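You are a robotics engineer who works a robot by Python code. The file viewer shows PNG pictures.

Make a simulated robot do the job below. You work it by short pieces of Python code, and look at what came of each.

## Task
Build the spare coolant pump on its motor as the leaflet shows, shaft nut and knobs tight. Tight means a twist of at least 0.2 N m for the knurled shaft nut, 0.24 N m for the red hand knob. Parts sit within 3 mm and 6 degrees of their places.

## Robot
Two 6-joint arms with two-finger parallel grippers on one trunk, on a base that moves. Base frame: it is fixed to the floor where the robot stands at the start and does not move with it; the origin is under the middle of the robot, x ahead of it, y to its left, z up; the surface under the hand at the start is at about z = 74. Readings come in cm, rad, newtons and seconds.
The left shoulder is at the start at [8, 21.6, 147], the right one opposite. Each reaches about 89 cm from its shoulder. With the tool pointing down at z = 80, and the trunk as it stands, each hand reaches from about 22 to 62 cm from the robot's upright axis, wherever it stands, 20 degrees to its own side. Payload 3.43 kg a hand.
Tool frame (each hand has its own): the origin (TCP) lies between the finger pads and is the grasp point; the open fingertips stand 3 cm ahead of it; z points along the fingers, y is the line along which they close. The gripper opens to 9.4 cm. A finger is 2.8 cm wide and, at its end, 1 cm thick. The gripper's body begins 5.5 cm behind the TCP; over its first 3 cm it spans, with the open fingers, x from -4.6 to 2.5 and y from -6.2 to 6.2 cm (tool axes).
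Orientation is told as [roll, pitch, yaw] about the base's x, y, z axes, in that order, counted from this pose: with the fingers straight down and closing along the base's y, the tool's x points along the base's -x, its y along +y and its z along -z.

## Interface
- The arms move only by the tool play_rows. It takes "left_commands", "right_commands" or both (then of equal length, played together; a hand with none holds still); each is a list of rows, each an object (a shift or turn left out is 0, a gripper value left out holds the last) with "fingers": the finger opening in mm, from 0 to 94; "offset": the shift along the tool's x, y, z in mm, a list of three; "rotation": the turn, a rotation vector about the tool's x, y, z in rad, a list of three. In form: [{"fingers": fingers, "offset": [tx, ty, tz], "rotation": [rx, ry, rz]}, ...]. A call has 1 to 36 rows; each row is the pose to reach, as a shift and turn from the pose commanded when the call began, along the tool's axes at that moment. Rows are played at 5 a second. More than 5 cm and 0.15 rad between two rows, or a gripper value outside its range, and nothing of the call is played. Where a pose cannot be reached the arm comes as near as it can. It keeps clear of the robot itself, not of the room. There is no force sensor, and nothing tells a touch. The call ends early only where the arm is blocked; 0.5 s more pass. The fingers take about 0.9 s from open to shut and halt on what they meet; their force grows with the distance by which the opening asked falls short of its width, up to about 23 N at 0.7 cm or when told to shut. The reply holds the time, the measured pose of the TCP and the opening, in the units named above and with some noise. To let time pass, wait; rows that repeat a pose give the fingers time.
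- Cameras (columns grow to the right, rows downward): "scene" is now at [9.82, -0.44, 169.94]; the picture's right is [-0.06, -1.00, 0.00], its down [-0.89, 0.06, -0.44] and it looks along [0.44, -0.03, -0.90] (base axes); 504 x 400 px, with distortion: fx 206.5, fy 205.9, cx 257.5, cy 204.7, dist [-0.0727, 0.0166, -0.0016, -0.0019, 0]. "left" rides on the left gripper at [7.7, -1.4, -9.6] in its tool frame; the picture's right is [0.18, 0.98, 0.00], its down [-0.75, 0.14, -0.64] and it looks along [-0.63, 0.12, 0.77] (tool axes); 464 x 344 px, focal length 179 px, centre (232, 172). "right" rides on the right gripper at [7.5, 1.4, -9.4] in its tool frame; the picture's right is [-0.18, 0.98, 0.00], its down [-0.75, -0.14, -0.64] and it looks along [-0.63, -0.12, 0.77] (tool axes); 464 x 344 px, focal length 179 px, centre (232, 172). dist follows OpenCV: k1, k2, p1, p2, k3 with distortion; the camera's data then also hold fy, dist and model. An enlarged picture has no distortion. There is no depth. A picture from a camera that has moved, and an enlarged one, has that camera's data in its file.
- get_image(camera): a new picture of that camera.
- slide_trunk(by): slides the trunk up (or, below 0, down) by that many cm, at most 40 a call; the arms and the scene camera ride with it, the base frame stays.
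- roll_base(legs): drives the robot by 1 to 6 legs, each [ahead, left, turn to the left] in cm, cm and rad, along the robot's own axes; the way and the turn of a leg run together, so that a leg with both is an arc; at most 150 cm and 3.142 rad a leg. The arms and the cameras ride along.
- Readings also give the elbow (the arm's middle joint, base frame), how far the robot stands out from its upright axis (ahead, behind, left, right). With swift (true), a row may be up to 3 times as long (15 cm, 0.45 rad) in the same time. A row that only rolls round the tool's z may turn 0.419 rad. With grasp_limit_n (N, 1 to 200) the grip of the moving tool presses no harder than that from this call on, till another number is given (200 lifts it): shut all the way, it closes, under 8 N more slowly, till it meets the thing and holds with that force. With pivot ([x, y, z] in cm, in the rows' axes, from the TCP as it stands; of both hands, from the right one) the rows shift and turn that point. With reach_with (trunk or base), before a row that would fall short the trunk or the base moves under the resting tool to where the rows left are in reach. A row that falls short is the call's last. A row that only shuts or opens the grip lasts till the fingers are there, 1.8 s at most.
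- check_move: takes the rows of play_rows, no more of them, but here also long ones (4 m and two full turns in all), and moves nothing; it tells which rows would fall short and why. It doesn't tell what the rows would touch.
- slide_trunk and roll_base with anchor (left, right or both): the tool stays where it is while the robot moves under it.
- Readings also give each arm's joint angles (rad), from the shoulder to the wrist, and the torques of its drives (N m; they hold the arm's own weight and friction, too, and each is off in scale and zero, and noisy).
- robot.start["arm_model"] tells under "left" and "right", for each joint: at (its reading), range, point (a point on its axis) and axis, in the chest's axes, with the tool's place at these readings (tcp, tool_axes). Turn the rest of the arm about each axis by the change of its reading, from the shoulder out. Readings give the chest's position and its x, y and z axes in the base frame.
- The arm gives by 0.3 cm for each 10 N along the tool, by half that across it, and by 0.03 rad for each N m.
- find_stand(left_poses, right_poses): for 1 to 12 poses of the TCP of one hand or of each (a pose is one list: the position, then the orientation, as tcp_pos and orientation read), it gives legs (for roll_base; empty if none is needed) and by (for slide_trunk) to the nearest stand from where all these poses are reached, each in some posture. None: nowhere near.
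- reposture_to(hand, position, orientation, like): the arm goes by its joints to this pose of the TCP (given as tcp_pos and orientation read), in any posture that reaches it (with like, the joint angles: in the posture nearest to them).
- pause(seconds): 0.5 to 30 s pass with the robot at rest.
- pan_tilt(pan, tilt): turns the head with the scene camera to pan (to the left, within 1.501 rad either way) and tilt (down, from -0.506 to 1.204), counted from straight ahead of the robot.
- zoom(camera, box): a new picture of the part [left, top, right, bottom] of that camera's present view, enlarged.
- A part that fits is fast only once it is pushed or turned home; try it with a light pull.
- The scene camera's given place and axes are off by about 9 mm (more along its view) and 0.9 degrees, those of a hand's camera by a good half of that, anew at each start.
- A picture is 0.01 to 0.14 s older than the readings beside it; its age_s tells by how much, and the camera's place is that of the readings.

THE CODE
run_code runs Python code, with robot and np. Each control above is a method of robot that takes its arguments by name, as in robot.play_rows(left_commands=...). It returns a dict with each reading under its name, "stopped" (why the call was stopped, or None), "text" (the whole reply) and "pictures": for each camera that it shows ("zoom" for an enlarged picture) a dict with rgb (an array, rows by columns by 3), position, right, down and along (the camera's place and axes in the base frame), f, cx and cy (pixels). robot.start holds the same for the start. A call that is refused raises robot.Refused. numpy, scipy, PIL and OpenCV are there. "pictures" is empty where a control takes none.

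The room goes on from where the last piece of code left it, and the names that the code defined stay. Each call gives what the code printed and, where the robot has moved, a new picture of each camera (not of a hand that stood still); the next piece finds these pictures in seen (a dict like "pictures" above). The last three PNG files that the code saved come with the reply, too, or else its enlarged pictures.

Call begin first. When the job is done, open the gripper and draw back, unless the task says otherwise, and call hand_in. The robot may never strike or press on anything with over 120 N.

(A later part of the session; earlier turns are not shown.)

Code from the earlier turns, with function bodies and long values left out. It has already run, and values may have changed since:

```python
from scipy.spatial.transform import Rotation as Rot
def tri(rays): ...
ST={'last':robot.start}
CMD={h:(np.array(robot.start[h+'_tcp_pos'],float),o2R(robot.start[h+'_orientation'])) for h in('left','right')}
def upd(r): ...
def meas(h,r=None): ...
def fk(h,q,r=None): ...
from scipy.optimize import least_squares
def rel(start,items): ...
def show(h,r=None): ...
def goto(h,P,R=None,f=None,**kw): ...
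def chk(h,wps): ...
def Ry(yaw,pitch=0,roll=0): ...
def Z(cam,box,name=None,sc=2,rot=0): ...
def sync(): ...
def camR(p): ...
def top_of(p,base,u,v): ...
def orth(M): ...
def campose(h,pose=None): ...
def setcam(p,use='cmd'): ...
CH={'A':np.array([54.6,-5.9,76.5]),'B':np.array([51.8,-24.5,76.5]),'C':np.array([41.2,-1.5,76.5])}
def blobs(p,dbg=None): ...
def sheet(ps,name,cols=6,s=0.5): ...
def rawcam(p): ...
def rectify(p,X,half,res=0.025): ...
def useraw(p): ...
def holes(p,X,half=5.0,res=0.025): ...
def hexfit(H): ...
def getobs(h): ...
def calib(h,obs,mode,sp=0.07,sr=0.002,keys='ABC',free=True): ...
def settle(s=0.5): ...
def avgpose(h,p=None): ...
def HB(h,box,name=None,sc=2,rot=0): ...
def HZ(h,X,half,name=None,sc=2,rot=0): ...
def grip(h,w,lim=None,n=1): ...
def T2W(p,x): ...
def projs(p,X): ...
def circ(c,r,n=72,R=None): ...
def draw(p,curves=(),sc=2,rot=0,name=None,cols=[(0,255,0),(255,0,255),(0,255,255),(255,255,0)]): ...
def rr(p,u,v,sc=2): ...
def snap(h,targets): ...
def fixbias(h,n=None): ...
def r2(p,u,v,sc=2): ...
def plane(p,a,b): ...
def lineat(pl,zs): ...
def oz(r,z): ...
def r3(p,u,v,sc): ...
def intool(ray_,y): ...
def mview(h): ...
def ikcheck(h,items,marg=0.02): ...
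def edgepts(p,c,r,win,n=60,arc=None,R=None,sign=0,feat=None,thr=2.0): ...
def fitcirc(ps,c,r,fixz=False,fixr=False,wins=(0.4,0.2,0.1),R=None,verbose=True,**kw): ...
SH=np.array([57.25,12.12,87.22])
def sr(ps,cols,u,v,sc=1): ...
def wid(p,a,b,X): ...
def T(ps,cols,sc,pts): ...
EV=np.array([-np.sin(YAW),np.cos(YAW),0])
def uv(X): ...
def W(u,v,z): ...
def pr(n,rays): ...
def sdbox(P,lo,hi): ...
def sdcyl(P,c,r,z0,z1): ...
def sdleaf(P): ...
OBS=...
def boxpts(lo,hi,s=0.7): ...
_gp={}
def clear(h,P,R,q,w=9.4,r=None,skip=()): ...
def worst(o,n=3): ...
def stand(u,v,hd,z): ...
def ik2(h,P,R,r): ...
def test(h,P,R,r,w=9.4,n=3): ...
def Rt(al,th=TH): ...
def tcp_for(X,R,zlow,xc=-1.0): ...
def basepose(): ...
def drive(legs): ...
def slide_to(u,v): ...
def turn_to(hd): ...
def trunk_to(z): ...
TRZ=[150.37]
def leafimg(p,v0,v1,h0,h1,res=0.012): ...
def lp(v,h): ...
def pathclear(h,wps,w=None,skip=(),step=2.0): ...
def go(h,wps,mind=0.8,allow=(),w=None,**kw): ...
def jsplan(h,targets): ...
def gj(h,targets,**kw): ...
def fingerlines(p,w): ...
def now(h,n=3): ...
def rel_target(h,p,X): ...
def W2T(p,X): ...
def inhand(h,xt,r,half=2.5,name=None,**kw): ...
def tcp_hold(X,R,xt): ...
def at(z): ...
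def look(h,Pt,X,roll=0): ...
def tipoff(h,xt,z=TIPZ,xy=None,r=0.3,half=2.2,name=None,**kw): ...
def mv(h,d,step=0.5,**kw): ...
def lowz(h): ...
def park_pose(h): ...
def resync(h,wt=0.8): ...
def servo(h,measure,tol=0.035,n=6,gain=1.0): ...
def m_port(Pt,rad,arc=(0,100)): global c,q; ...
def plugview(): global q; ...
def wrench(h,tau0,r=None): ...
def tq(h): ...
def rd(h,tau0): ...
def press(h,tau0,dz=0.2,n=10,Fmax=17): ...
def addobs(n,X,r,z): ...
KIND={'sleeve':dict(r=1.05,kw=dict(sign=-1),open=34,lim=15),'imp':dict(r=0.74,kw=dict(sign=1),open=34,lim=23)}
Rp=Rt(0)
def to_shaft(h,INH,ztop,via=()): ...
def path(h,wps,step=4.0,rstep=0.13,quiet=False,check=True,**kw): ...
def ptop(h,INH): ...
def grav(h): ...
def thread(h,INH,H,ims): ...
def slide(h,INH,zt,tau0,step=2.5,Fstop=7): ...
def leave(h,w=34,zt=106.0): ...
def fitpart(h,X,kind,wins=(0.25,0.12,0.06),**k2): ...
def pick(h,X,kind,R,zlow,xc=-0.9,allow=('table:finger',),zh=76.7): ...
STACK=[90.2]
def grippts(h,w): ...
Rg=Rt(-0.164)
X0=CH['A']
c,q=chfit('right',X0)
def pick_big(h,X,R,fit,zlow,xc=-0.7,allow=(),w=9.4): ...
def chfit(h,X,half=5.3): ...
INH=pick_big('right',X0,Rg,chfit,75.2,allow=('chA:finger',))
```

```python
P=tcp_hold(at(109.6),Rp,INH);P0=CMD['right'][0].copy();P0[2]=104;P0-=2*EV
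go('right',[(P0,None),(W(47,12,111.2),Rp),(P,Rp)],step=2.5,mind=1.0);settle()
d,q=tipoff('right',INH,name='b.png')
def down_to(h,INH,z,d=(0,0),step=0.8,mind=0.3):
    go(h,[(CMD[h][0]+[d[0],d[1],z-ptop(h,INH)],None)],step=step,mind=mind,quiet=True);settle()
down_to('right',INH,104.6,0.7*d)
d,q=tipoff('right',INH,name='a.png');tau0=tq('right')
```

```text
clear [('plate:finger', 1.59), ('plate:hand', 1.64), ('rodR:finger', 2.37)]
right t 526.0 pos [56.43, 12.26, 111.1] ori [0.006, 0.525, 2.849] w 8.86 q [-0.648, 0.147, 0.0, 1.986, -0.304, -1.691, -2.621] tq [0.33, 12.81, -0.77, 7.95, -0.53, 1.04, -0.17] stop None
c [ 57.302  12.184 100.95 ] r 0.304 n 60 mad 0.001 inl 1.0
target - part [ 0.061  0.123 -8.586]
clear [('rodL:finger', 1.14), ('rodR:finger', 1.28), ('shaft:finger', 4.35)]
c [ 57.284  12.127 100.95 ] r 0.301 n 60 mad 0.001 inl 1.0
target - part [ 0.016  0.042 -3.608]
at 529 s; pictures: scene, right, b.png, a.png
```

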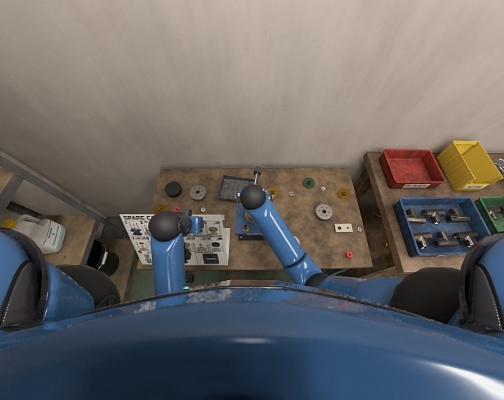

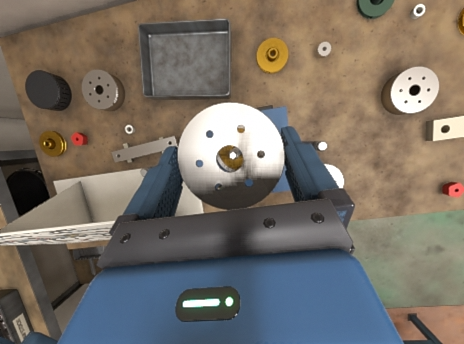

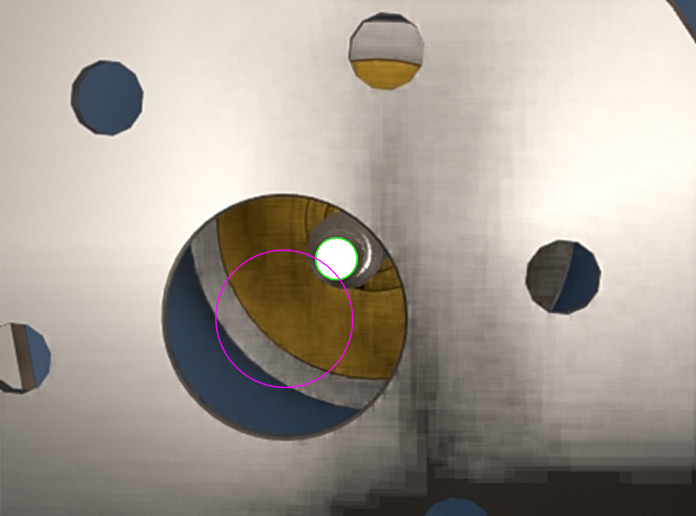

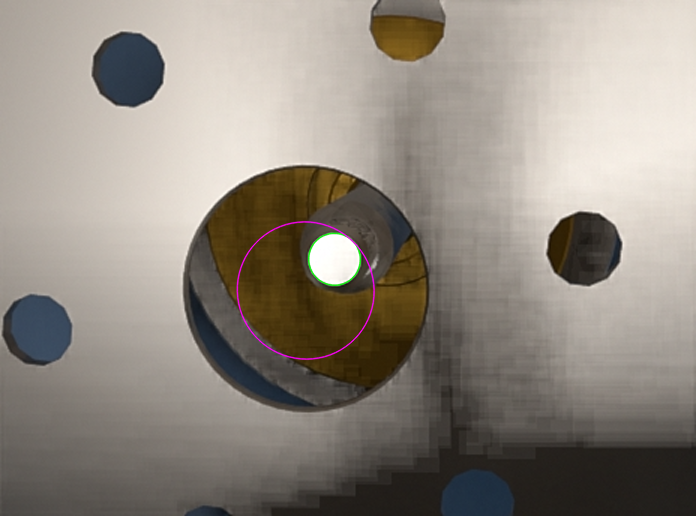

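```python
down_to('right',INH,99.5,0.5*d);rd('right',tau0);d,q=tipoff('right',INH)
down_to('right',INH,95.0,0.5*d);rd('right',tau0);d,q=tipoff('right',INH)
down_to('right',INH,91.2,0.5*d,0.6);rd('right',tau0);d,q=tipoff('right',INH)
q=HZ('right',at(90.5),1.8);i1=draw(q,[circ(at(90.17),1.0),circ(T2W(q,INH),1.14)],1.5)
ql=HZ('left',at(89),5.5);sheet([i1,draw(ql,[],1.5,2)],'a.png',2,1);print(now('right',5))
```

```text
clear [('rodL:finger', 0.77), ('rodR:finger', 0.98), ('rodL:hand', 2.23)]
cmd z 101.06 [56.54, 12.41, 101.04] [-0.7 -0.1  0.4]
c [ 57.269  12.172 100.95 ] r 0.3 n 60 mad 0.001 inl 1.0
target - part [-0.052 -0.043  1.399]
clear [('rodL:finger', 0.78), ('rodR:finger', 0.97), ('rodL:hand', 1.54)]
cmd z 96.51 [56.53, 12.25, 96.44] [-0.9 -0.2  0.8]
c [ 57.217  12.131 100.95 ] r 0.299 n 60 mad 0.002 inl 1.0
target - part [-0.093  0.041  5.989]
clear [('rodL:finger', 0.79), ('stack:finger', 0.89), ('shaft:hand', 0.9)]
cmd z 92.73 [56.4, 12.38, 92.77] [-1.  -0.3  0.8]
c [ 57.294  12.074 100.95 ] r 0.297 n 60 mad 0.001 inl 1.0
target - part [ 0.072 -0.118  9.686]
[('rodL:finger', 0.79), ('stack:finger', 0.89), ('shaft:hand', 0.9), ('rodR:finger', 0.98), ('rodL:hand', 1.59)]
at 535 s; pictures: scene, right, a.png
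```

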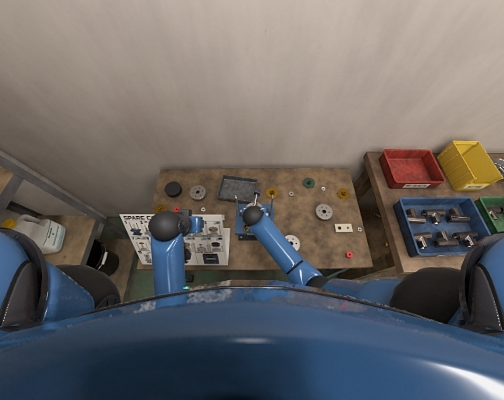

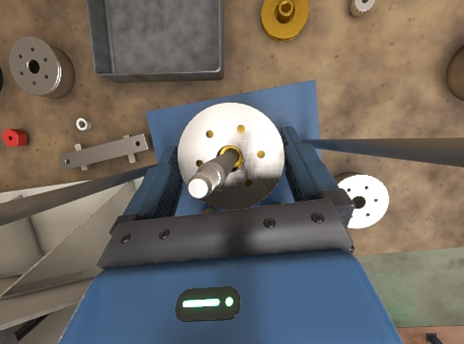

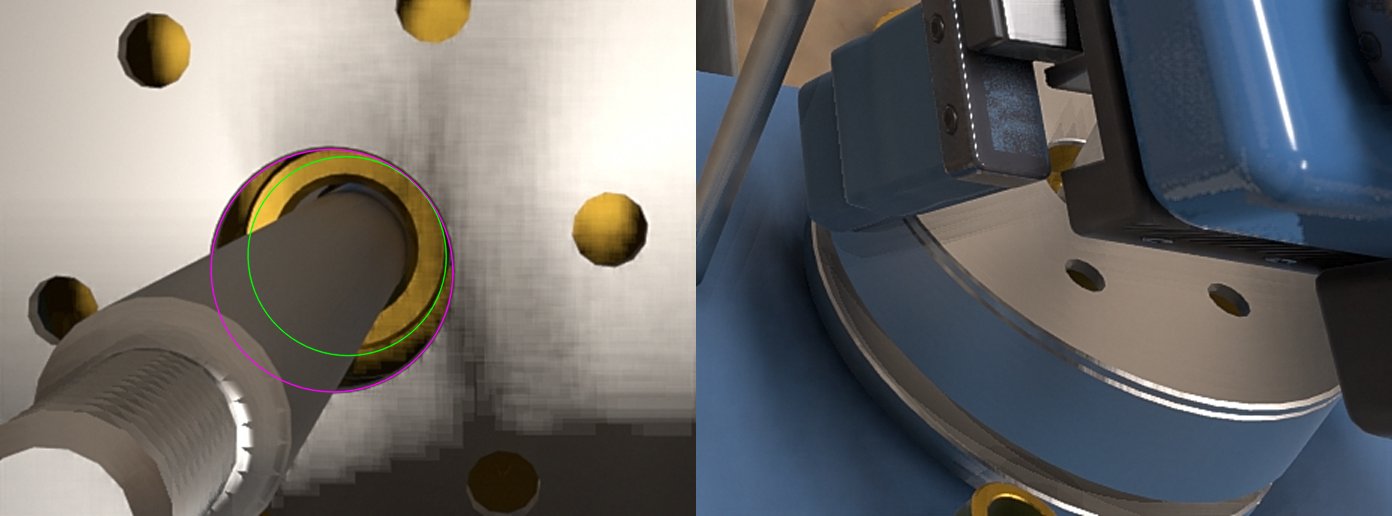

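```python
def huboff(h,INH,z):
    global q
    q=HZ(h,at(z+0.3),1.8)
    c,r=fitcirc([q],at(z),0.745,fixz=True,fixr=True,wins=(0.2,0.1,0.05),sign=1,feat=[1,0.5,-1.2],thr=3,arc=(75,180))
    return c-T2W(q,INH),c
def seat_chamber(h,INH,z):
    ims=[]
    for i in range(4):
        d,c=huboff(h,INH,z);print('  err',d.round(3))
        if np.hypot(d[0],d[1])<0.06: break
        mv(h,[0.7*d[0],0.7*d[1],-0.1],0.2)
    ims.append(draw(q,[circ(c,0.745),circ(T2W(q,INH),1.14)],1.3))
    t1=tq(h)
    for i in range(10):
        mv(h,[0,0,-0.16],0.08);F=wrench(h,t1);print('  top',ptop(h,INH).round(2),'meas',(meas(h)[0]+meas(h)[1]@INH).round(2),F)
        if F[2]<-6: break
    d,c=huboff(h,INH,z);print(d.round(3));ims.append(draw(q,[circ(c,0.745),circ(T2W(q,INH),1.14)],1.3))
    ql=HZ('left',at(z-1.5),5.5);ims.append(draw(ql,[],1.3,2));sheet(ims,'a.png',2,1)
seat_chamber('right',INH,90.2)
```

```text
c [57.325 12.122 90.2  ] r 0.745 n 13 mad 0.011 inl 1.0
  err [ 0.103 -0.07  -1.064]
c [57.311 12.22  90.2  ] r 0.745 n 13 mad 0.015 inl 0.92
  err [ 0.022 -0.017 -0.919]
  top 91.01 meas [57.35 12.12 91.02] [-0.4  0.1  0.5]
  top 90.85 meas [57.54 12.18 90.87] [ 0.1  0.  -0.2]
  top 90.66 meas [57.32 12.05 90.67] [ 0.   0.1 -0.1]
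  top 90.38 meas [57.33 12.16 90.31] [ 0.   0.  -0.2]
  top 90.34 meas [57.33 12.03 90.34] [-0.1  0.   0.1]
  top 90.15 meas [57.35 12.07 90.14] [ 0.7 -0.1 -2. ]
  top 90.09 meas [57.33 12.09 90.14] [ 1.   0.7 -6.9]
c [57.274 12.296 90.2  ] r 0.745 n 11 mad 0.016 inl 1.0
[-0.055  0.181  0.086]
at 544 s; pictures: scene, right, a.png
```

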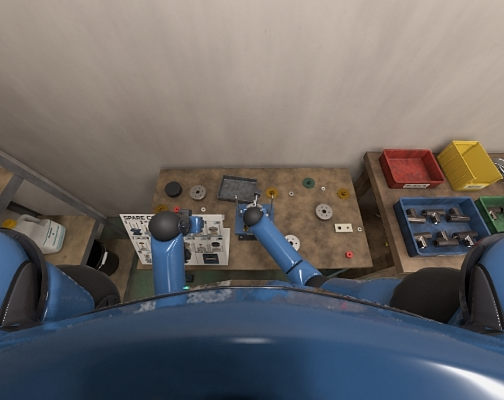

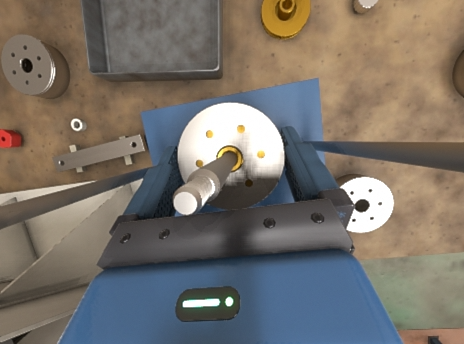

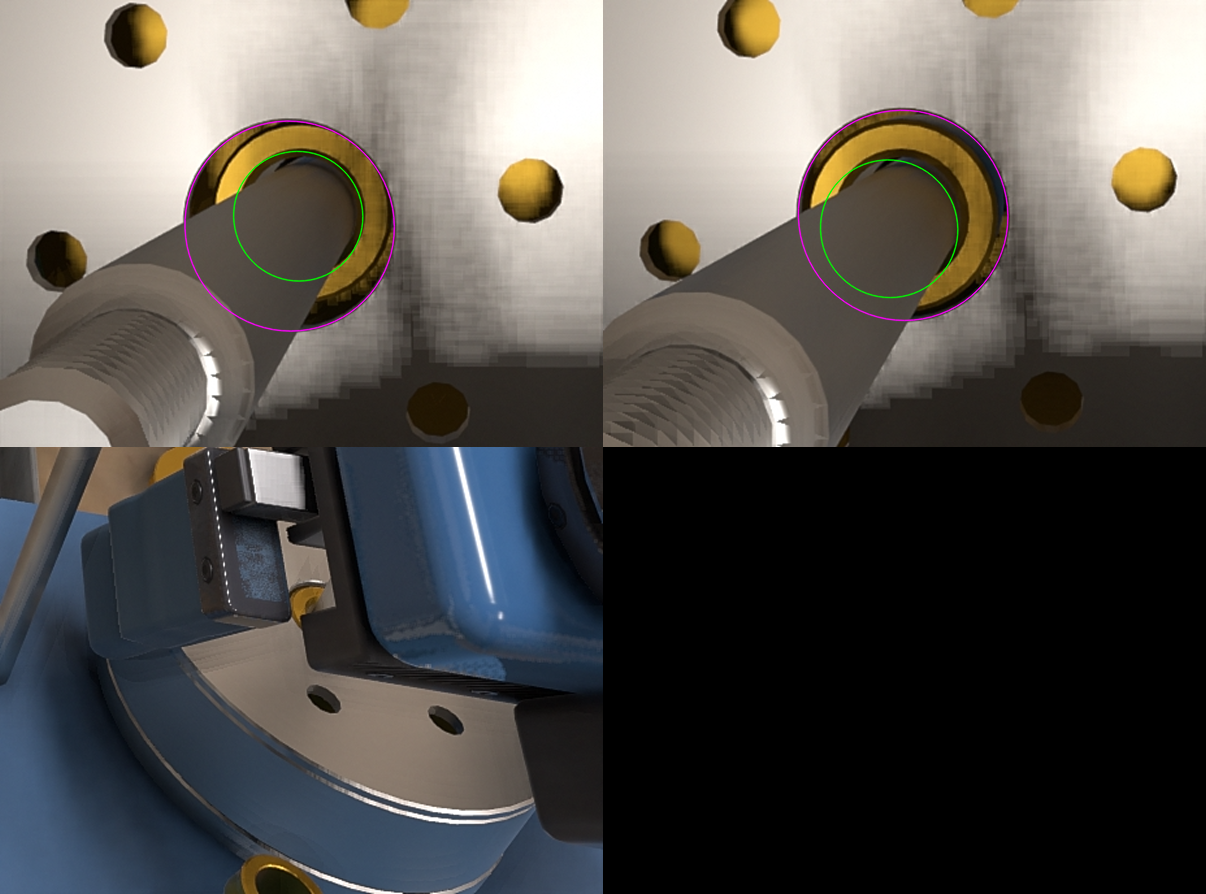

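```python
def leave_big(h,zt=111.0):
    mv(h,[0,0,0.18]);grip(h,94,n=2);settle()
    go(h,[(CMD[h][0]+[0,0,2.4],None)],step=0.4,mind=-9,quiet=True)
    P=CMD[h][0].copy();P[2]=zt
    go(h,[(P,None)],step=1.5,mind=0.3);settle()
def stackcheck(h,z,name='b.png'):
    q=HZ(h,at(z),5.3);c,r=fitcirc([q],at(z),4.45,fixz=True,wins=(0.3,0.15,0.08),sign=-1,feat=[1,0,-0.5]);d,q2=tipoff(h,np.zeros(3));tp=T2W(q2,np.zeros(3))+d
    print('stack centre - tip',(c-tp)[:2].round(3))
    ql=HZ('left' if h=='right' else 'right',at(z-2),7)
    sheet([draw(q,[circ(c,r)],1.4)]+([draw(ql,[],1.4,2)] if ql else []),name,2,1)
leave_big('right');del OBS['chA']
OBS['stack']=lambda P:sdcyl(P,uv(SH),4.52,86,STACK[0])
stackcheck('right',90.2)
z=Z('scene',[240,165,375,265],'a.png')
```

```text
right width 9.41 None
clear [('rodL:finger', 0.55), ('rodR:finger', 0.68), ('shaft:hand', 0.82)]
clear [('rodL:finger', 0.55), ('rodR:finger', 0.68), ('shaft:hand', 1.45)]
right t 550.9 pos [56.49, 12.28, 110.87] ori [0.007, 0.526, 2.849] w 9.41 q [-0.648, 0.143, 0.0, 1.983, -0.304, -1.682, -2.62] tq [-0.42, 12.43, -0.76, 6.72, -0.45, 0.59, -0.11] stop None
c [57.314 12.12  90.2  ] r 4.462 n 60 mad 0.005 inl 1.0
c [ 57.285  12.127 100.95 ] r 0.305 n 60 mad 0.001 inl 1.0
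target - part [ 0.804 -0.198 -9.957]
stack centre - tip [ 0.028 -0.007]
at 551 s; pictures: scene, right, b.png, a.png
```

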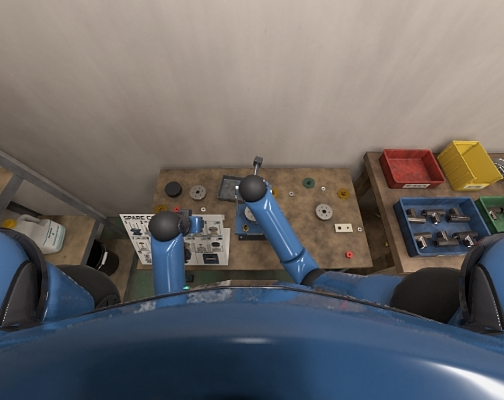

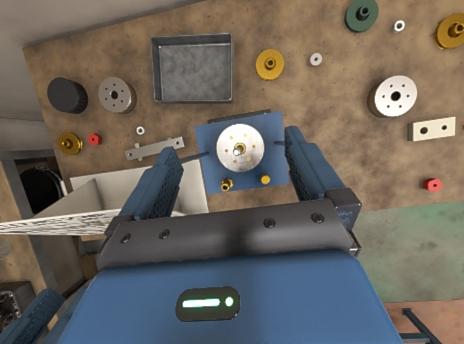

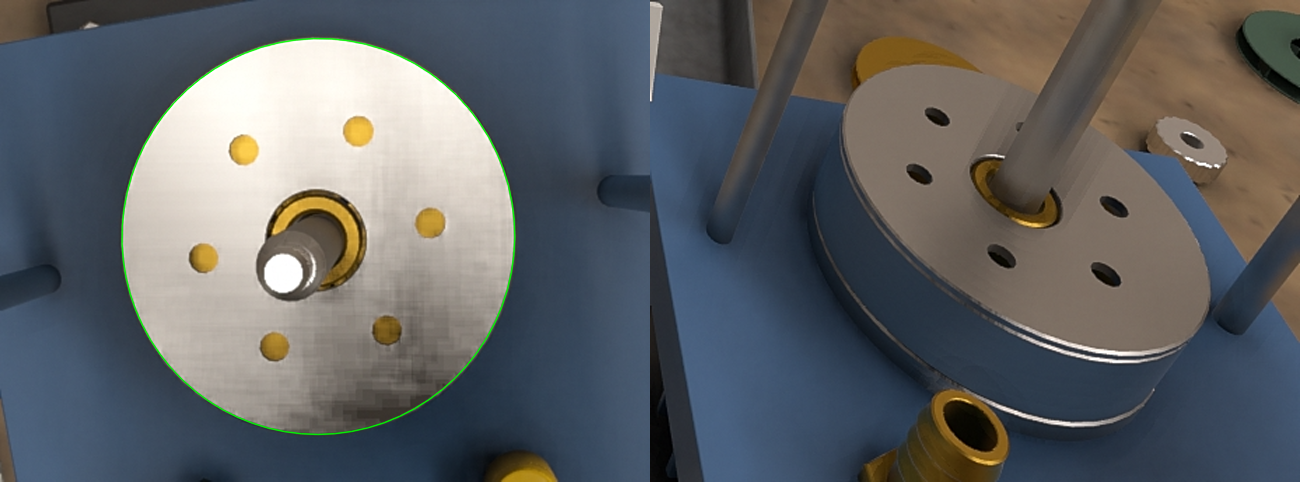

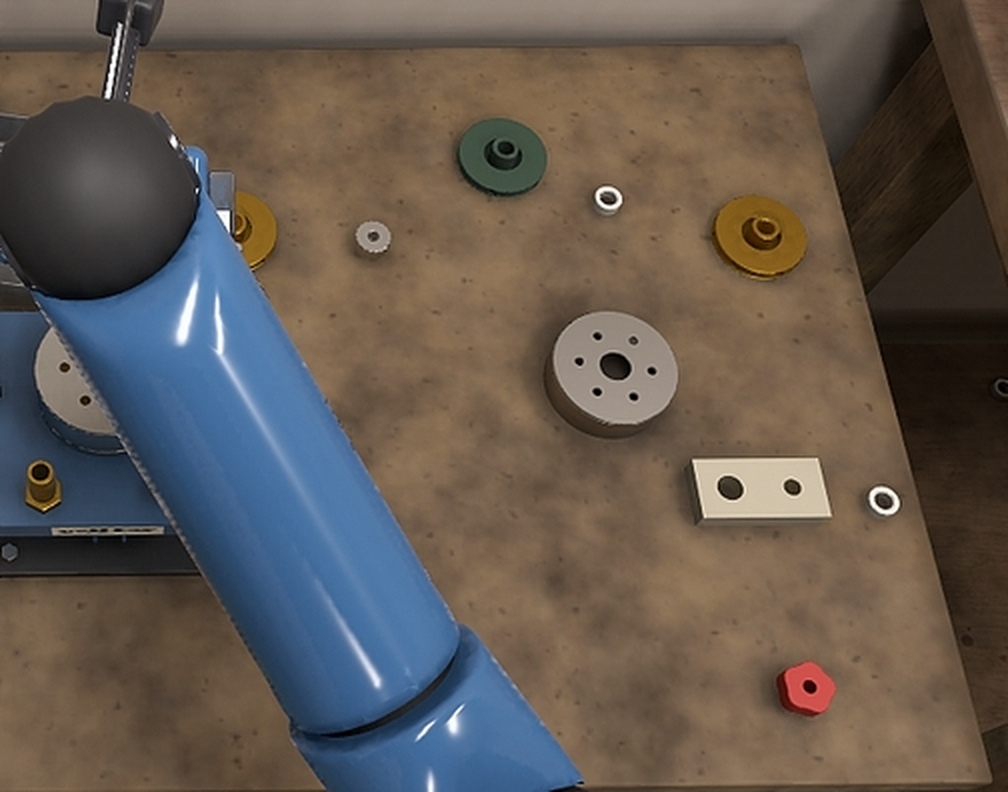

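```python
def ozz(r,z): o,d=r;return o+d*(z-o[2])/d[2]
off=CH['B']-ozz(rr(z,615,366),77);print(off, ozz(rr(z,883,501),75)+off)
S2=np.array([37.6,-39.23,74.97]);S3=ozz(rr(z,608,198),74.97)+off;I3=ozz(rr(z,760,234),74.93)+off;NUT=ozz(rr(z,373,236),75.3)+off;K1=ozz(rr(z,809,686),76)+off;GRN=ozz(rr(z,502,155),74.9)+off
pz=HZ('right',W(70,18,75),6);c,r=fitcirc([pz],W(70,18.3,74.93),3.47,fixz=True,wins=(0.9,0.5,0.2,0.1),**KIND['imp']['kw']);I2=c
print([uv(x) for x in(S2,S3,I2,I3,NUT,K1,GRN)])
addobs('green',GRN,3.5,76);addobs('nut',NUT,1.3,75.5);addobs('K1',K1,2,76);addobs('I2',I2,3.5,76);addobs('I3',I3,3.5,76)
OBS['holder']=lambda P:sdbox(P,(46,-22.5,70),(50.4,-13.2,75.9))
def trunk_to(z,mind=1.5):
    z0=TRZ[0];r=dict(ST['last'])
    for zz in np.linspace(z0,z,6)[1:]:
        r['chest position']=np.array(ST['last']['chest position'])+[0,0,zz-z0]
        for h in CMD:
            o=clear(h,CMD[h][0]+[0,0,zz-z0],CMD[h][1],np.array(r[h+'_joint angles']),r[h+'_gripper_width'],r)
            if worst(o,1)[0][1]<mind: raise RuntimeError('trunk move too close %s %s'%(h,worst(o)))
    r=upd(robot.slide_trunk(by=float(z-z0)));TRZ[0]=z
    for h in CMD: CMD[h]=(CMD[h][0]+[0,0,z-z0],CMD[h][1])
    print('chest',r['chest position'],r['trunk travel left (down, up)'],r['stopped'])
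def st_at(z): r=dict(ST['last']);r['chest position']=np.r_[np.array(r['chest position'])[:2],z];return r
for n,X,zl,cases in[('S2',S2,74.15,[(-1.1,145),(-1.2,143)]),('S3',S3,74.15,[(-0.7,132),(-0.7,135)]),('I2',I2,75.1,[(-0.1,135),(0.7,132),(0.9,132)]),('I3',I3,75.1,[(-0.9,132),(-0.9,130)]),('B',CH['B'],75.2,[(-1.207,143)])]:
    for al,zz in cases:
        print(n,al,zz,end='');R=Rt(al);test('right',tcp_for(X,R,zl,-0.9),R,st_at(zz),3.4 if n!='B' else 9.4,4)
```

```text
[ 0.7089934  -0.62076382 -0.01912887] [ 37.71664404 -38.76072739  74.98087113]
c [72.456 -2.532 74.93 ] r 3.595 n 53 mad 0.025 inl 0.72
[array([ 47.36, -26.64,  74.97]), array([ 72.33, -11.24,  74.95]), array([70.08, 18.59, 74.93]), array([ 68.9 , -22.27,  74.91]), array([69.2 ,  7.24, 75.28]), array([ 34.49, -17.6 ,  75.98]), array([76.49, -3.65, 74.88])]
S2 -1.1 145   [ 47.04 -26.    77.45] [ 0.589  0.237  0.     0.945 -0.355 -0.742 -2.443] 0.0 [('table:finger', 0.15), ('holder:finger', 1.21), ('rbench:hand', 2.11), ('rbench:finger', 2.85)]
S2 -1.2 143   [ 47.1  -25.97  77.45] [ 0.566  0.222  0.     1.036 -0.39  -0.856 -2.332] 0.0 [('table:finger', 0.15), ('holder:finger', 1.39), ('rbench:hand', 2.31), ('rbench:finger', 3.02)]
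S3 -0.7 132   [ 71.78 -10.78  77.45] [ 0.165  0.661  0.     0.692 -0.315 -0.911 -2.491] 0.0 [('table:finger', 0.15), ('green:finger', 1.89), ('chB:hand', 4.69), ('I3:finger', 4.81)]
S3 -0.7 135   [ 71.78 -10.78  77.45] [ 0.165  0.774  0.     0.37  -0.383 -0.715 -2.393] 0.0 [('table:finger', 0.15), ('green:finger', 1.89), ('chB:hand', 4.69), ('I3:finger', 4.81)]
I2 -0.1 135   [69.36 18.66 78.4 ] [-0.289  0.503  0.     0.901 -0.227 -0.922 -2.682] 0.0 [('rodR:arm', -1.23), ('I2:finger', -0.9), ('table:finger', 1.1), ('plate:hand', 1.87)]
I2 0.7 132   [69.52 18.13 78.4 ] [-0.125  0.514  0.     0.98   0.326 -1.072  2.449] 0.0 [('I2:finger', -0.9), ('table:finger', 1.1), ('plate:hand', 1.81), ('tray:finger', 3.05)]
I2 0.9 132   [69.63 18.03 78.4 ] [-0.094  0.573  0.     0.88   0.422 -1.118  2.191] 0.0 [('I2:finger', -0.9), ('table:finger', 1.1), ('tray:finger', 3.16), ('plate:hand', 3.27)]
I3 -0.9 132   [ 68.45 -21.71  78.4 ] [ 0.339  0.687  0.     0.675 -0.326 -0.928 -2.463] 0.0 [('I3:finger', -0.9), ('table:finger', 1.1), ('rbench:hand', 6.26), ('I3:hand', 6.33)]
I3 -0.9 130   [ 68.45 -21.71  78.4 ] [ 0.339  0.656  0.     0.796 -0.307 -1.014 -2.497] 0.0 [('I3:finger', -0.9), ('table:finger', 1.1), ('rbench:hand', 6.26), ('I3:hand', 6.33)]
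B -1.207 143   [56.91 -7.9  78.5 ] [ 0.08   0.323  0.     0.926 -0.537 -1.062 -1.814] 0.0 [('chB:finger', 0.2), ('table:finger', 1.2), ('holder:finger', 2.34), ('chB:hand', 5.19)]
at 551 s; pictures: 1075_zoom.png
```

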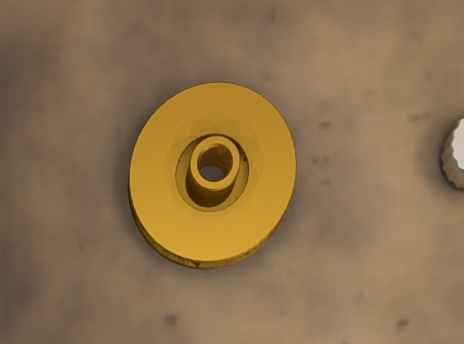

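```python
I2=c.copy()
Rg=Rt(-1.15)
go('right',[(W(43,20,111),Rp),(W(43,2,102),Rt(-0.5))],step=3,mind=1.5);grip('right',34)
trunk_to(144)
go('right',[(W(46,-18,90),Rg),(tcp_for(S2,Rg,81),Rg)],step=3,mind=1.5);settle()
INH=pick('right',S2,'sleeve',Rg,74.15)
```

```text
clear [('rodR:finger', 2.59), ('rodL:finger', 3.66), ('shaft:finger', 7.44)]
right t 554.6 pos [41.67, -10.47, 101.91] ori [0.002, 0.529, 2.35] w 9.41 q [-0.063, -0.305, 0.0, 2.147, -0.269, -1.384, -2.615] tq [-0.29, 4.37, -0.81, 6.84, -0.37, 0.66, -0.14] stop None
right width 3.49 None
chest [10.07, 26.01, 144.02] [-77.1, 6.9] None
clear [('rbench:finger', 2.84), ('rbench:hand', 4.63), ('holder:finger', 5.77)]
right t 559.8 pos [37.34, -38.53, 84.37] ori [-0.003, 0.526, 1.696] w 3.49 q [0.579, 0.141, 0.0, 1.339, -0.305, -1.042, -2.496] tq [-0.72, 12.74, -0.87, 6.64, -0.47, 0.69, -0.09] stop None
c [ 37.66  -39.307  74.97 ] r 1.052 n 60 mad 0.002 inl 1.0
clear [('table:finger', 2.7), ('holder:finger', 2.79), ('rbench:finger', 2.81)]
right t 561.4 pos [37.64, -38.48, 80.07] ori [-0.003, 0.525, 1.696] w 3.49 q [0.574, 0.188, 0.0, 1.134, -0.344, -0.894, -2.428] tq [-0.59, 12.94, -0.7, 6.65, -0.41, 0.52, -0.1] stop None
c [ 37.549 -39.292  74.97 ] r 1.053 n 60 mad 0.005 inl 1.0
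clear [('table:finger', 0.13), ('holder:finger', 1.46), ('rbench:hand', 1.99)]
right t 563.4 pos [37.53, -38.66, 77.43] ori [-0.001, 0.524, 1.695] w 3.49 q [0.578, 0.229, 0.0, 0.991, -0.374, -0.796, -2.384] tq [-0.21, 12.89, -0.76, 6.7, -0.32, 0.54, -0.16] stop None
c [ 37.547 -39.288  74.97 ] r 1.048 n 59 mad 0.003 inl 0.93
before close [-0.71  0.04  2.46] low 74.15
right width 2.09 None
c [ 37.575 -39.23   77.997] r 1.039 n 48 mad 0.011 inl 1.0
in hand [-0.717  0.03   2.452] shift [-0.012  0.03  -0.007]
at 568 s; pictures: scene, right, left, a.png
```

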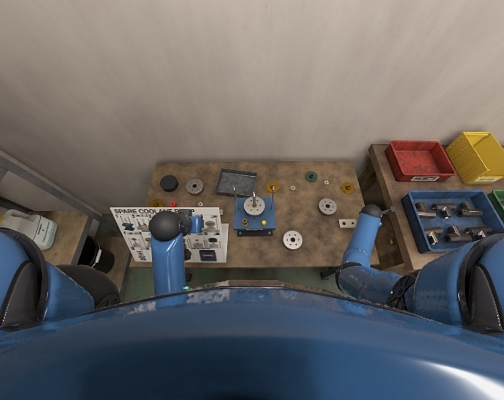

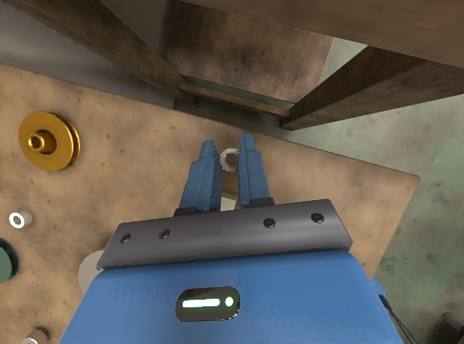

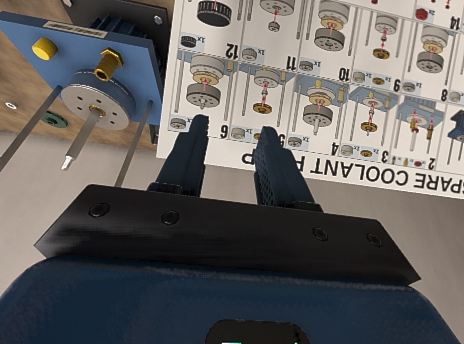

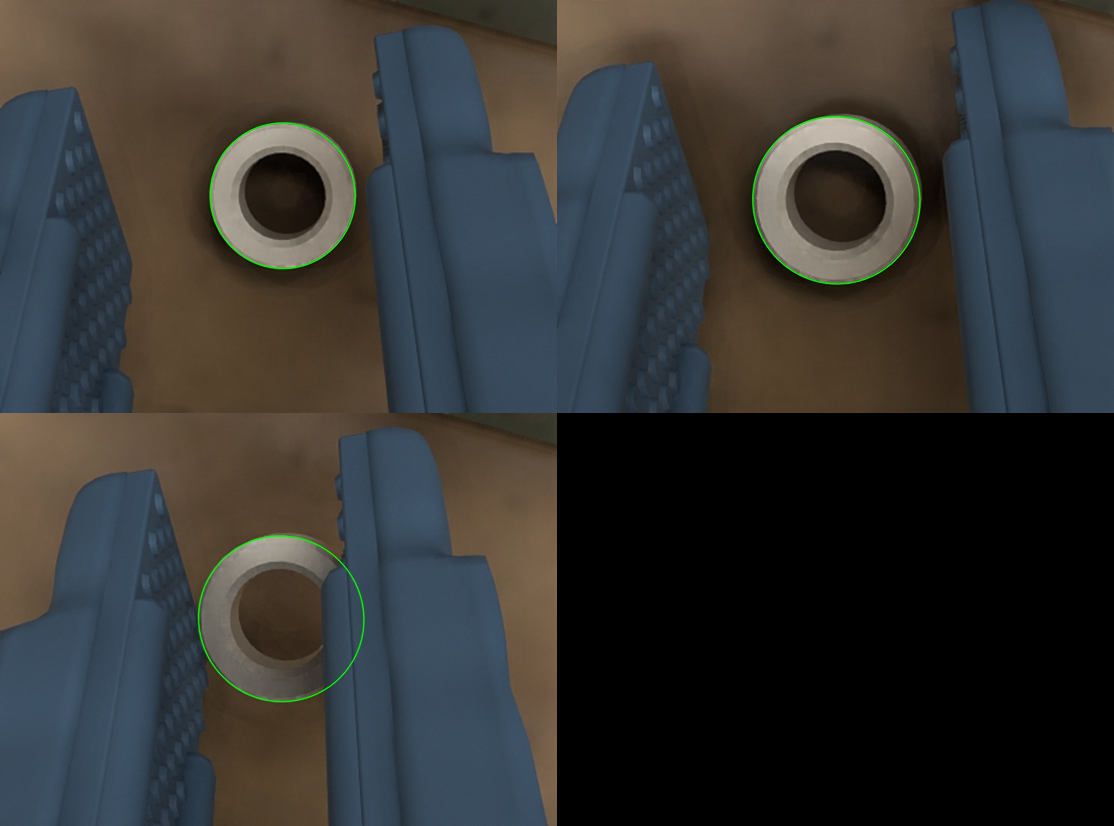

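```python
def thread(h,INH,H,ims):
    d,q=tipoff(h,INH)
    mv(h,[0.5*d[0],0.5*d[1],100.2+H-ptop(h,INH)],0.4)
    d,q=tipoff(h,INH);ims.append(draw(q,[circ(T2W(q,INH),0.645)],1.2));tau0=tq(h)
    mv(h,[0.6*d[0],0.6*d[1],-0.7],0.25);rd(h,tau0)
    for i in range(3):
        mv(h,[0,0,-0.45],0.15);rd(h,tau0)
        if wrench(h,tau0)[2]<-7: raise RuntimeError('hung')
    d,q=tipoff(h,INH);ims.append(draw(q,[circ(T2W(q,INH),0.645)],1.2))
    return tau0
go('right',[(W(46,-18,90),Rg)],step=2.5,mind=1.5)
trunk_to(150.37)
to_shaft('right',INH,103.0,via=[(W(42,0,102),Rt(-0.5)),(W(41,25,106),Rp)])
ims=[]
tau0=thread('right',INH,0.97,ims)
slide('right',INH,91.17,tau0);print(now('right'))
ql=HZ('left',at(91),4);ims.append(draw(ql,[],1.2,2));sheet(ims,'a.png',2,1)
```

```text
clear [('holder:finger', 3.25), ('rbench:finger', 4.17), ('rbench:hand', 4.49)]
right t 569.2 pos [38.78, -30.61, 90.05] ori [-0.001, 0.524, 1.697] w 2.05 q [0.405, -0.01, 0.0, 1.698, -0.351, -1.293, -2.389] tq [0.19, 9.93, -0.85, 6.83, -0.39, 0.66, -0.19] stop None
chest [10.04, 25.93, 150.44] [-83.5, 0.5] None
clear [('shaft:finger', 1.34), ('rodL:finger', 4.27), ('rodR:finger', 4.32)]
right t 575.8 pos [56.65, 12.6, 105.31] ori [0.002, 0.526, 2.846] w 2.05 q [-0.651, 0.093, 0.0, 1.862, -0.304, -1.517, -2.562] tq [0.25, 11.74, -0.93, 7.04, -0.41, 0.71, -0.19] stop None
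c [ 57.301  12.134 100.95 ] r 0.302 n 60 mad 0.004 inl 1.0
target - part [ 0.117 -0.115 -1.979]
c [ 57.339  12.1   100.95 ] r 0.302 n 60 mad 0.001 inl 1.0
target - part [ 0.209 -0.103 -0.244]
cmd z 103.03 [56.71, 12.28, 103.01] [-0.1 -0.  -0.3]
cmd z 102.58 [56.68, 12.24, 102.38] [ 0.5  0.1 -1.9]
cmd z 102.13 [56.66, 12.29, 102.0] [-0.5  0.3  0.5]
cmd z 101.68 [56.62, 12.3, 101.67] [-0.4 -0.  -0. ]
c [ 57.301  12.041 100.95 ] r 0.303 n 60 mad 0.002 inl 1.0
target - part [ 0.03  -0.015  1.796]
cmd z 99.18 [56.74, 12.39, 99.19] [-1.9  1.3 -0.8]
cmd z 96.68 [56.79, 12.4, 96.56] [-0.6  0.   0.3]
cmd z 94.18 [56.68, 12.38, 94.09] [-0.9  0.2  0.6]
cmd z 94.05 [56.75, 12.32, 94.03] [-0.3  0.1 -0.1]
  top 91.31 meas [57.2  12.13 91.24] [-0.9  0.6 -0.5]
  top 91.24 meas [57.21 12.13 91.21] [ 0.1  0.7 -3.2]
[('stack:finger', 0.26), ('shaft:finger', 0.41), ('shaft:hand', 0.62)]
at 592 s; pictures: scene, right, left, a.png
```

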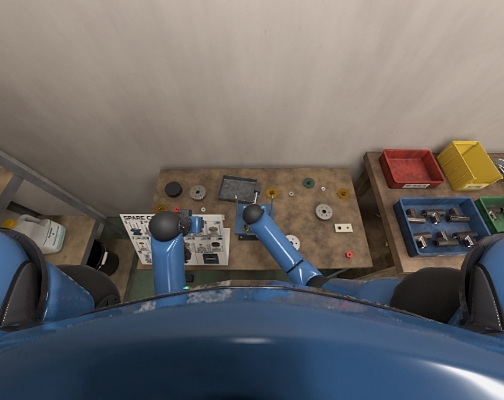

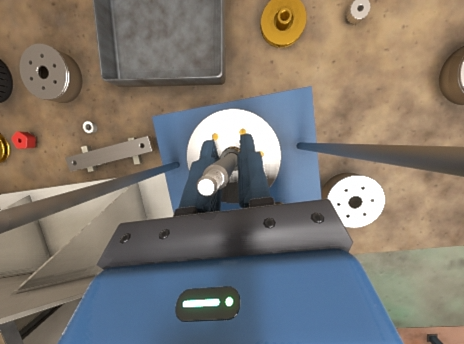

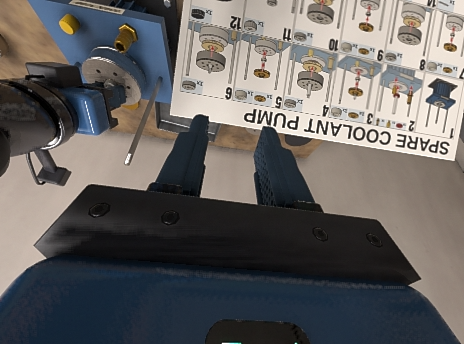

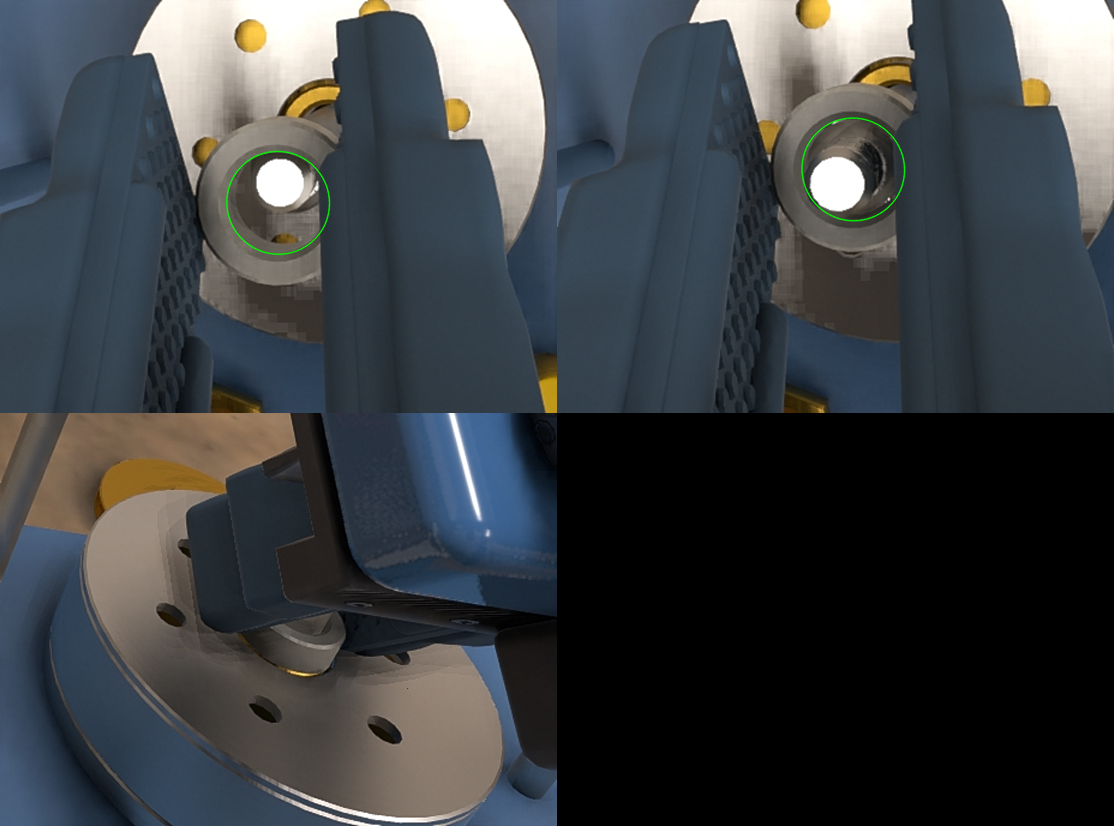

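```python
leave('right');stackcheck('right',90.2)
LPARK=np.array(ST['last']['left_joint angles']).copy()
def left_swing(a):
    q_=LPARK.copy();q_[0]=a;q_[3]=2.5;q_[5]=-1.73;P,R,_=fk('left',q_);gj('left',[(P,orth(R))],mind=2)
left_swing(0.9)
Rg=Rt(-0.9);del OBS['I3']
go('right',[(W(43,25,107),Rp),(W(45,2,107),Rt(-0.5)),(W(62,-14,106),Rg)],step=3,mind=1.5)
trunk_to(131)
go('right',[(tcp_for(I3,Rg,82),Rg)],step=2.5,mind=1.5);settle()
RIM=pick('right',I3,'imp',Rg,75.12,allow=(),zh=77.5)
```

```text
right width 3.45 None
clear [('shaft:hand', 0.69), ('shaft:finger', 1.13), ('rodR:hand', 1.31)]
clear [('shaft:finger', 1.13), ('rodR:hand', 1.31), ('rodL:hand', 1.37)]
right t 596.0 pos [56.78, 12.38, 106.02] ori [0.001, 0.529, 2.847] w 3.45 q [-0.649, 0.099, 0.0, 1.874, -0.304, -1.532, -2.569] tq [-0.07, 11.02, -0.91, 6.6, -0.44, 0.7, -0.13] stop None
c [57.398 12.056 90.2  ] r 4.473 n 48 mad 0.009 inl 1.0
c [ 57.388  12.053 100.95 ] r 0.304 n 60 mad 0.001 inl 1.0
target - part [ 0.613 -0.32  -5.021]
stack centre - tip [0.009 0.003]
clear [('leaflet:finger', 9.65), ('rodL:finger', 16.09), ('leaflet:hand', 17.64)]
Traceback (most recent call last):
  File "code103", line 5, in left_swing
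    q_=LPARK.copy();q_[0]=a;q_[3]=2.5;q_[5]=-1.73;P,R,_=fk('left',q_);gj('left',[(P,orth(R))],mind=2)
                                                                      ~~^^^^^^^^^^^^^^^^^^^^^^^^^^^^^
  File "code43", line 19, in gj
    wps,q=jsplan(h,targets);kw.setdefault('step',4.6);kw.setdefault('rstep',0.145);return go(h,wps,**kw)
                                                                                          ~~^^^^^^^^^^^^
  File "code41", line 15, in go
    return path(h,wps,**kw)
  File "code85", line 13, in path
    if 'every row is in reach' not in t: raise RuntimeError(t)
                                         ^^^^^^^^^^^^^^^^^^^^^
RuntimeError: left hand would fall short: row 5, 6, 7, 8, 9 (row 5: the arm would meet the robot's body; short by 2.0 cm and 0.07 rad; no clear posture reaches the last pose from here; it does with the base -7.1 cm ahead and 7.1 to the left; it does with the tool turned by [0.035, 0.244, 0.07] rad about the base axes; with reach_with the robot looks for a place from which the rows are in reach)
at 596 s; pictures: scene, right, b.png
```

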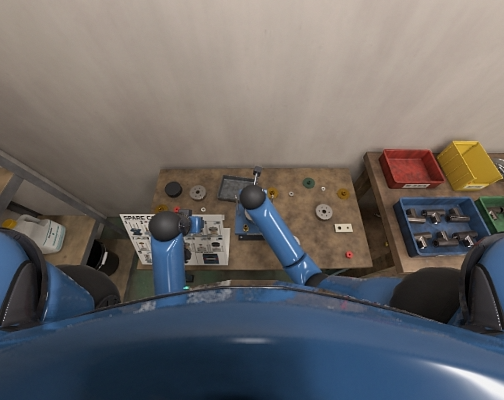

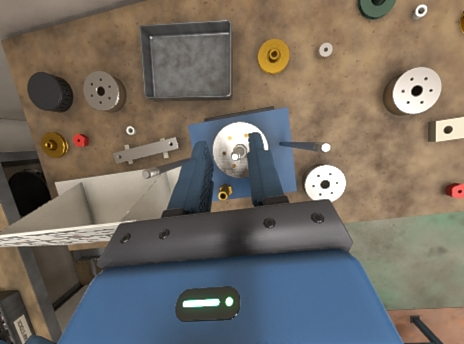

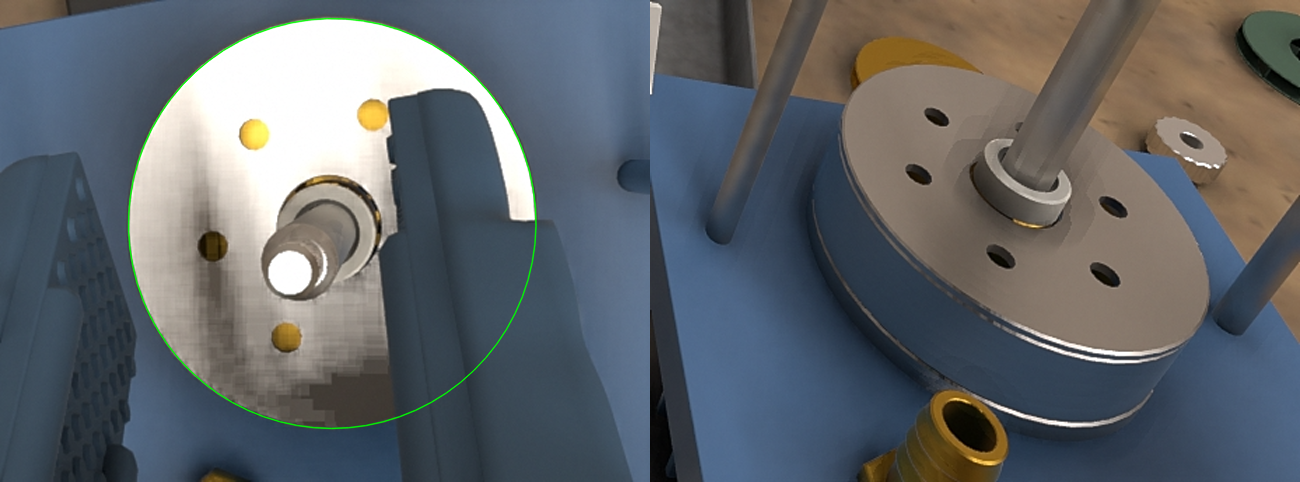

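```python
q_=LPARK.copy();q_[5]=-1.97;P,R,_=fk('left',q_);gj('left',[(P,orth(R))],mind=2)
Rg=Rt(-0.9);OBS.pop('I3',None)
go('right',[(W(43,25,107),Rp),(W(45,2,107),Rt(-0.5)),(W(62,-14,106),Rg)],step=3,mind=1.5)
trunk_to(131);print(now('left'))
go('right',[(tcp_for(I3,Rg,82),Rg)],step=2.5,mind=1.5);settle()
RIM=pick('right',I3,'imp',Rg,75.12,allow=(),zh=77.5)
```

```text
clear [('leaflet:finger', 10.19), ('rodL:finger', 16.0), ('leaflet:hand', 18.1)]
left t 597.9 pos [45.98, 37.17, 109.53] ori [0.006, -0.189, -0.319] w 3.83 q [0.003, -0.374, 0.0, 2.525, -0.005, -1.962, -0.007] tq [0.44, 1.62, -0.69, 5.81, -0.13, 0.27, 0.02] stop None
clear [('shaft:finger', 2.49), ('rodR:finger', 2.87), ('rodL:finger', 4.49)]
right t 602.3 pos [55.17, -31.25, 105.93] ori [-0.005, 0.529, 1.946] w 3.45 q [0.236, 0.353, 0.0, 1.525, -0.305, -1.445, -2.527] tq [-0.38, 15.67, -0.8, 7.3, -0.43, 0.74, -0.12] stop None
chest [10.07, 25.95, 131.09] [-64.1, 19.9] None
[('leaflet:finger', 2.52), ('leaflet:hand', 6.15), ('plate:finger', 10.2)]
clear [('rbench:finger', 6.89), ('rbench:hand', 7.6), ('chB:finger', 7.78)]
right t 606.7 pos [59.21, -40.79, 85.35] ori [-0.003, 0.527, 1.946] w 3.45 q [0.34, 0.621, 0.0, 1.044, -0.276, -1.211, -2.566] tq [-0.21, 20.47, -0.89, 7.0, -0.36, 0.73, -0.16] stop None
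c [ 59.719 -41.522  74.911] r 3.483 n 37 mad 0.002 inl 1.0
clear [('table:finger', 3.5), ('rbench:hand', 6.84), ('rbench:finger', 6.89)]
right t 608.3 pos [59.45, -40.82, 80.79] ori [-0.004, 0.529, 1.946] w 3.45 q [0.339, 0.646, 0.0, 0.855, -0.298, -1.054, -2.513] tq [-0.58, 20.32, -0.89, 7.4, -0.38, 0.56, -0.13] stop None
c [ 59.737 -41.515  74.911] r 3.474 n 37 mad 0.002 inl 1.0
clear [('table:finger', 1.2), ('rbench:hand', 6.17), ('rbench:finger', 6.85)]
right t 610.0 pos [59.3, -40.93, 78.57] ori [-0.004, 0.529, 1.946] w 3.45 q [0.339, 0.675, 0.0, 0.73, -0.316, -0.962, -2.48] tq [-0.1, 20.85, -0.85, 7.18, -0.36, 0.61, -0.15] stop None
c [ 59.716 -41.522  74.911] r 3.476 n 36 mad 0.003 inl 1.0
before close [-1.18  0.01  3.52] low 75.26
right width 2.06 None
c [ 59.71  -41.526  77.887] r 3.487 n 39 mad 0.003 inl 1.0
in hand [-1.202  0.012  3.505] shift [-0.017  0.012 -0.01 ]
at 614 s; pictures: scene, right, left, a.png
```

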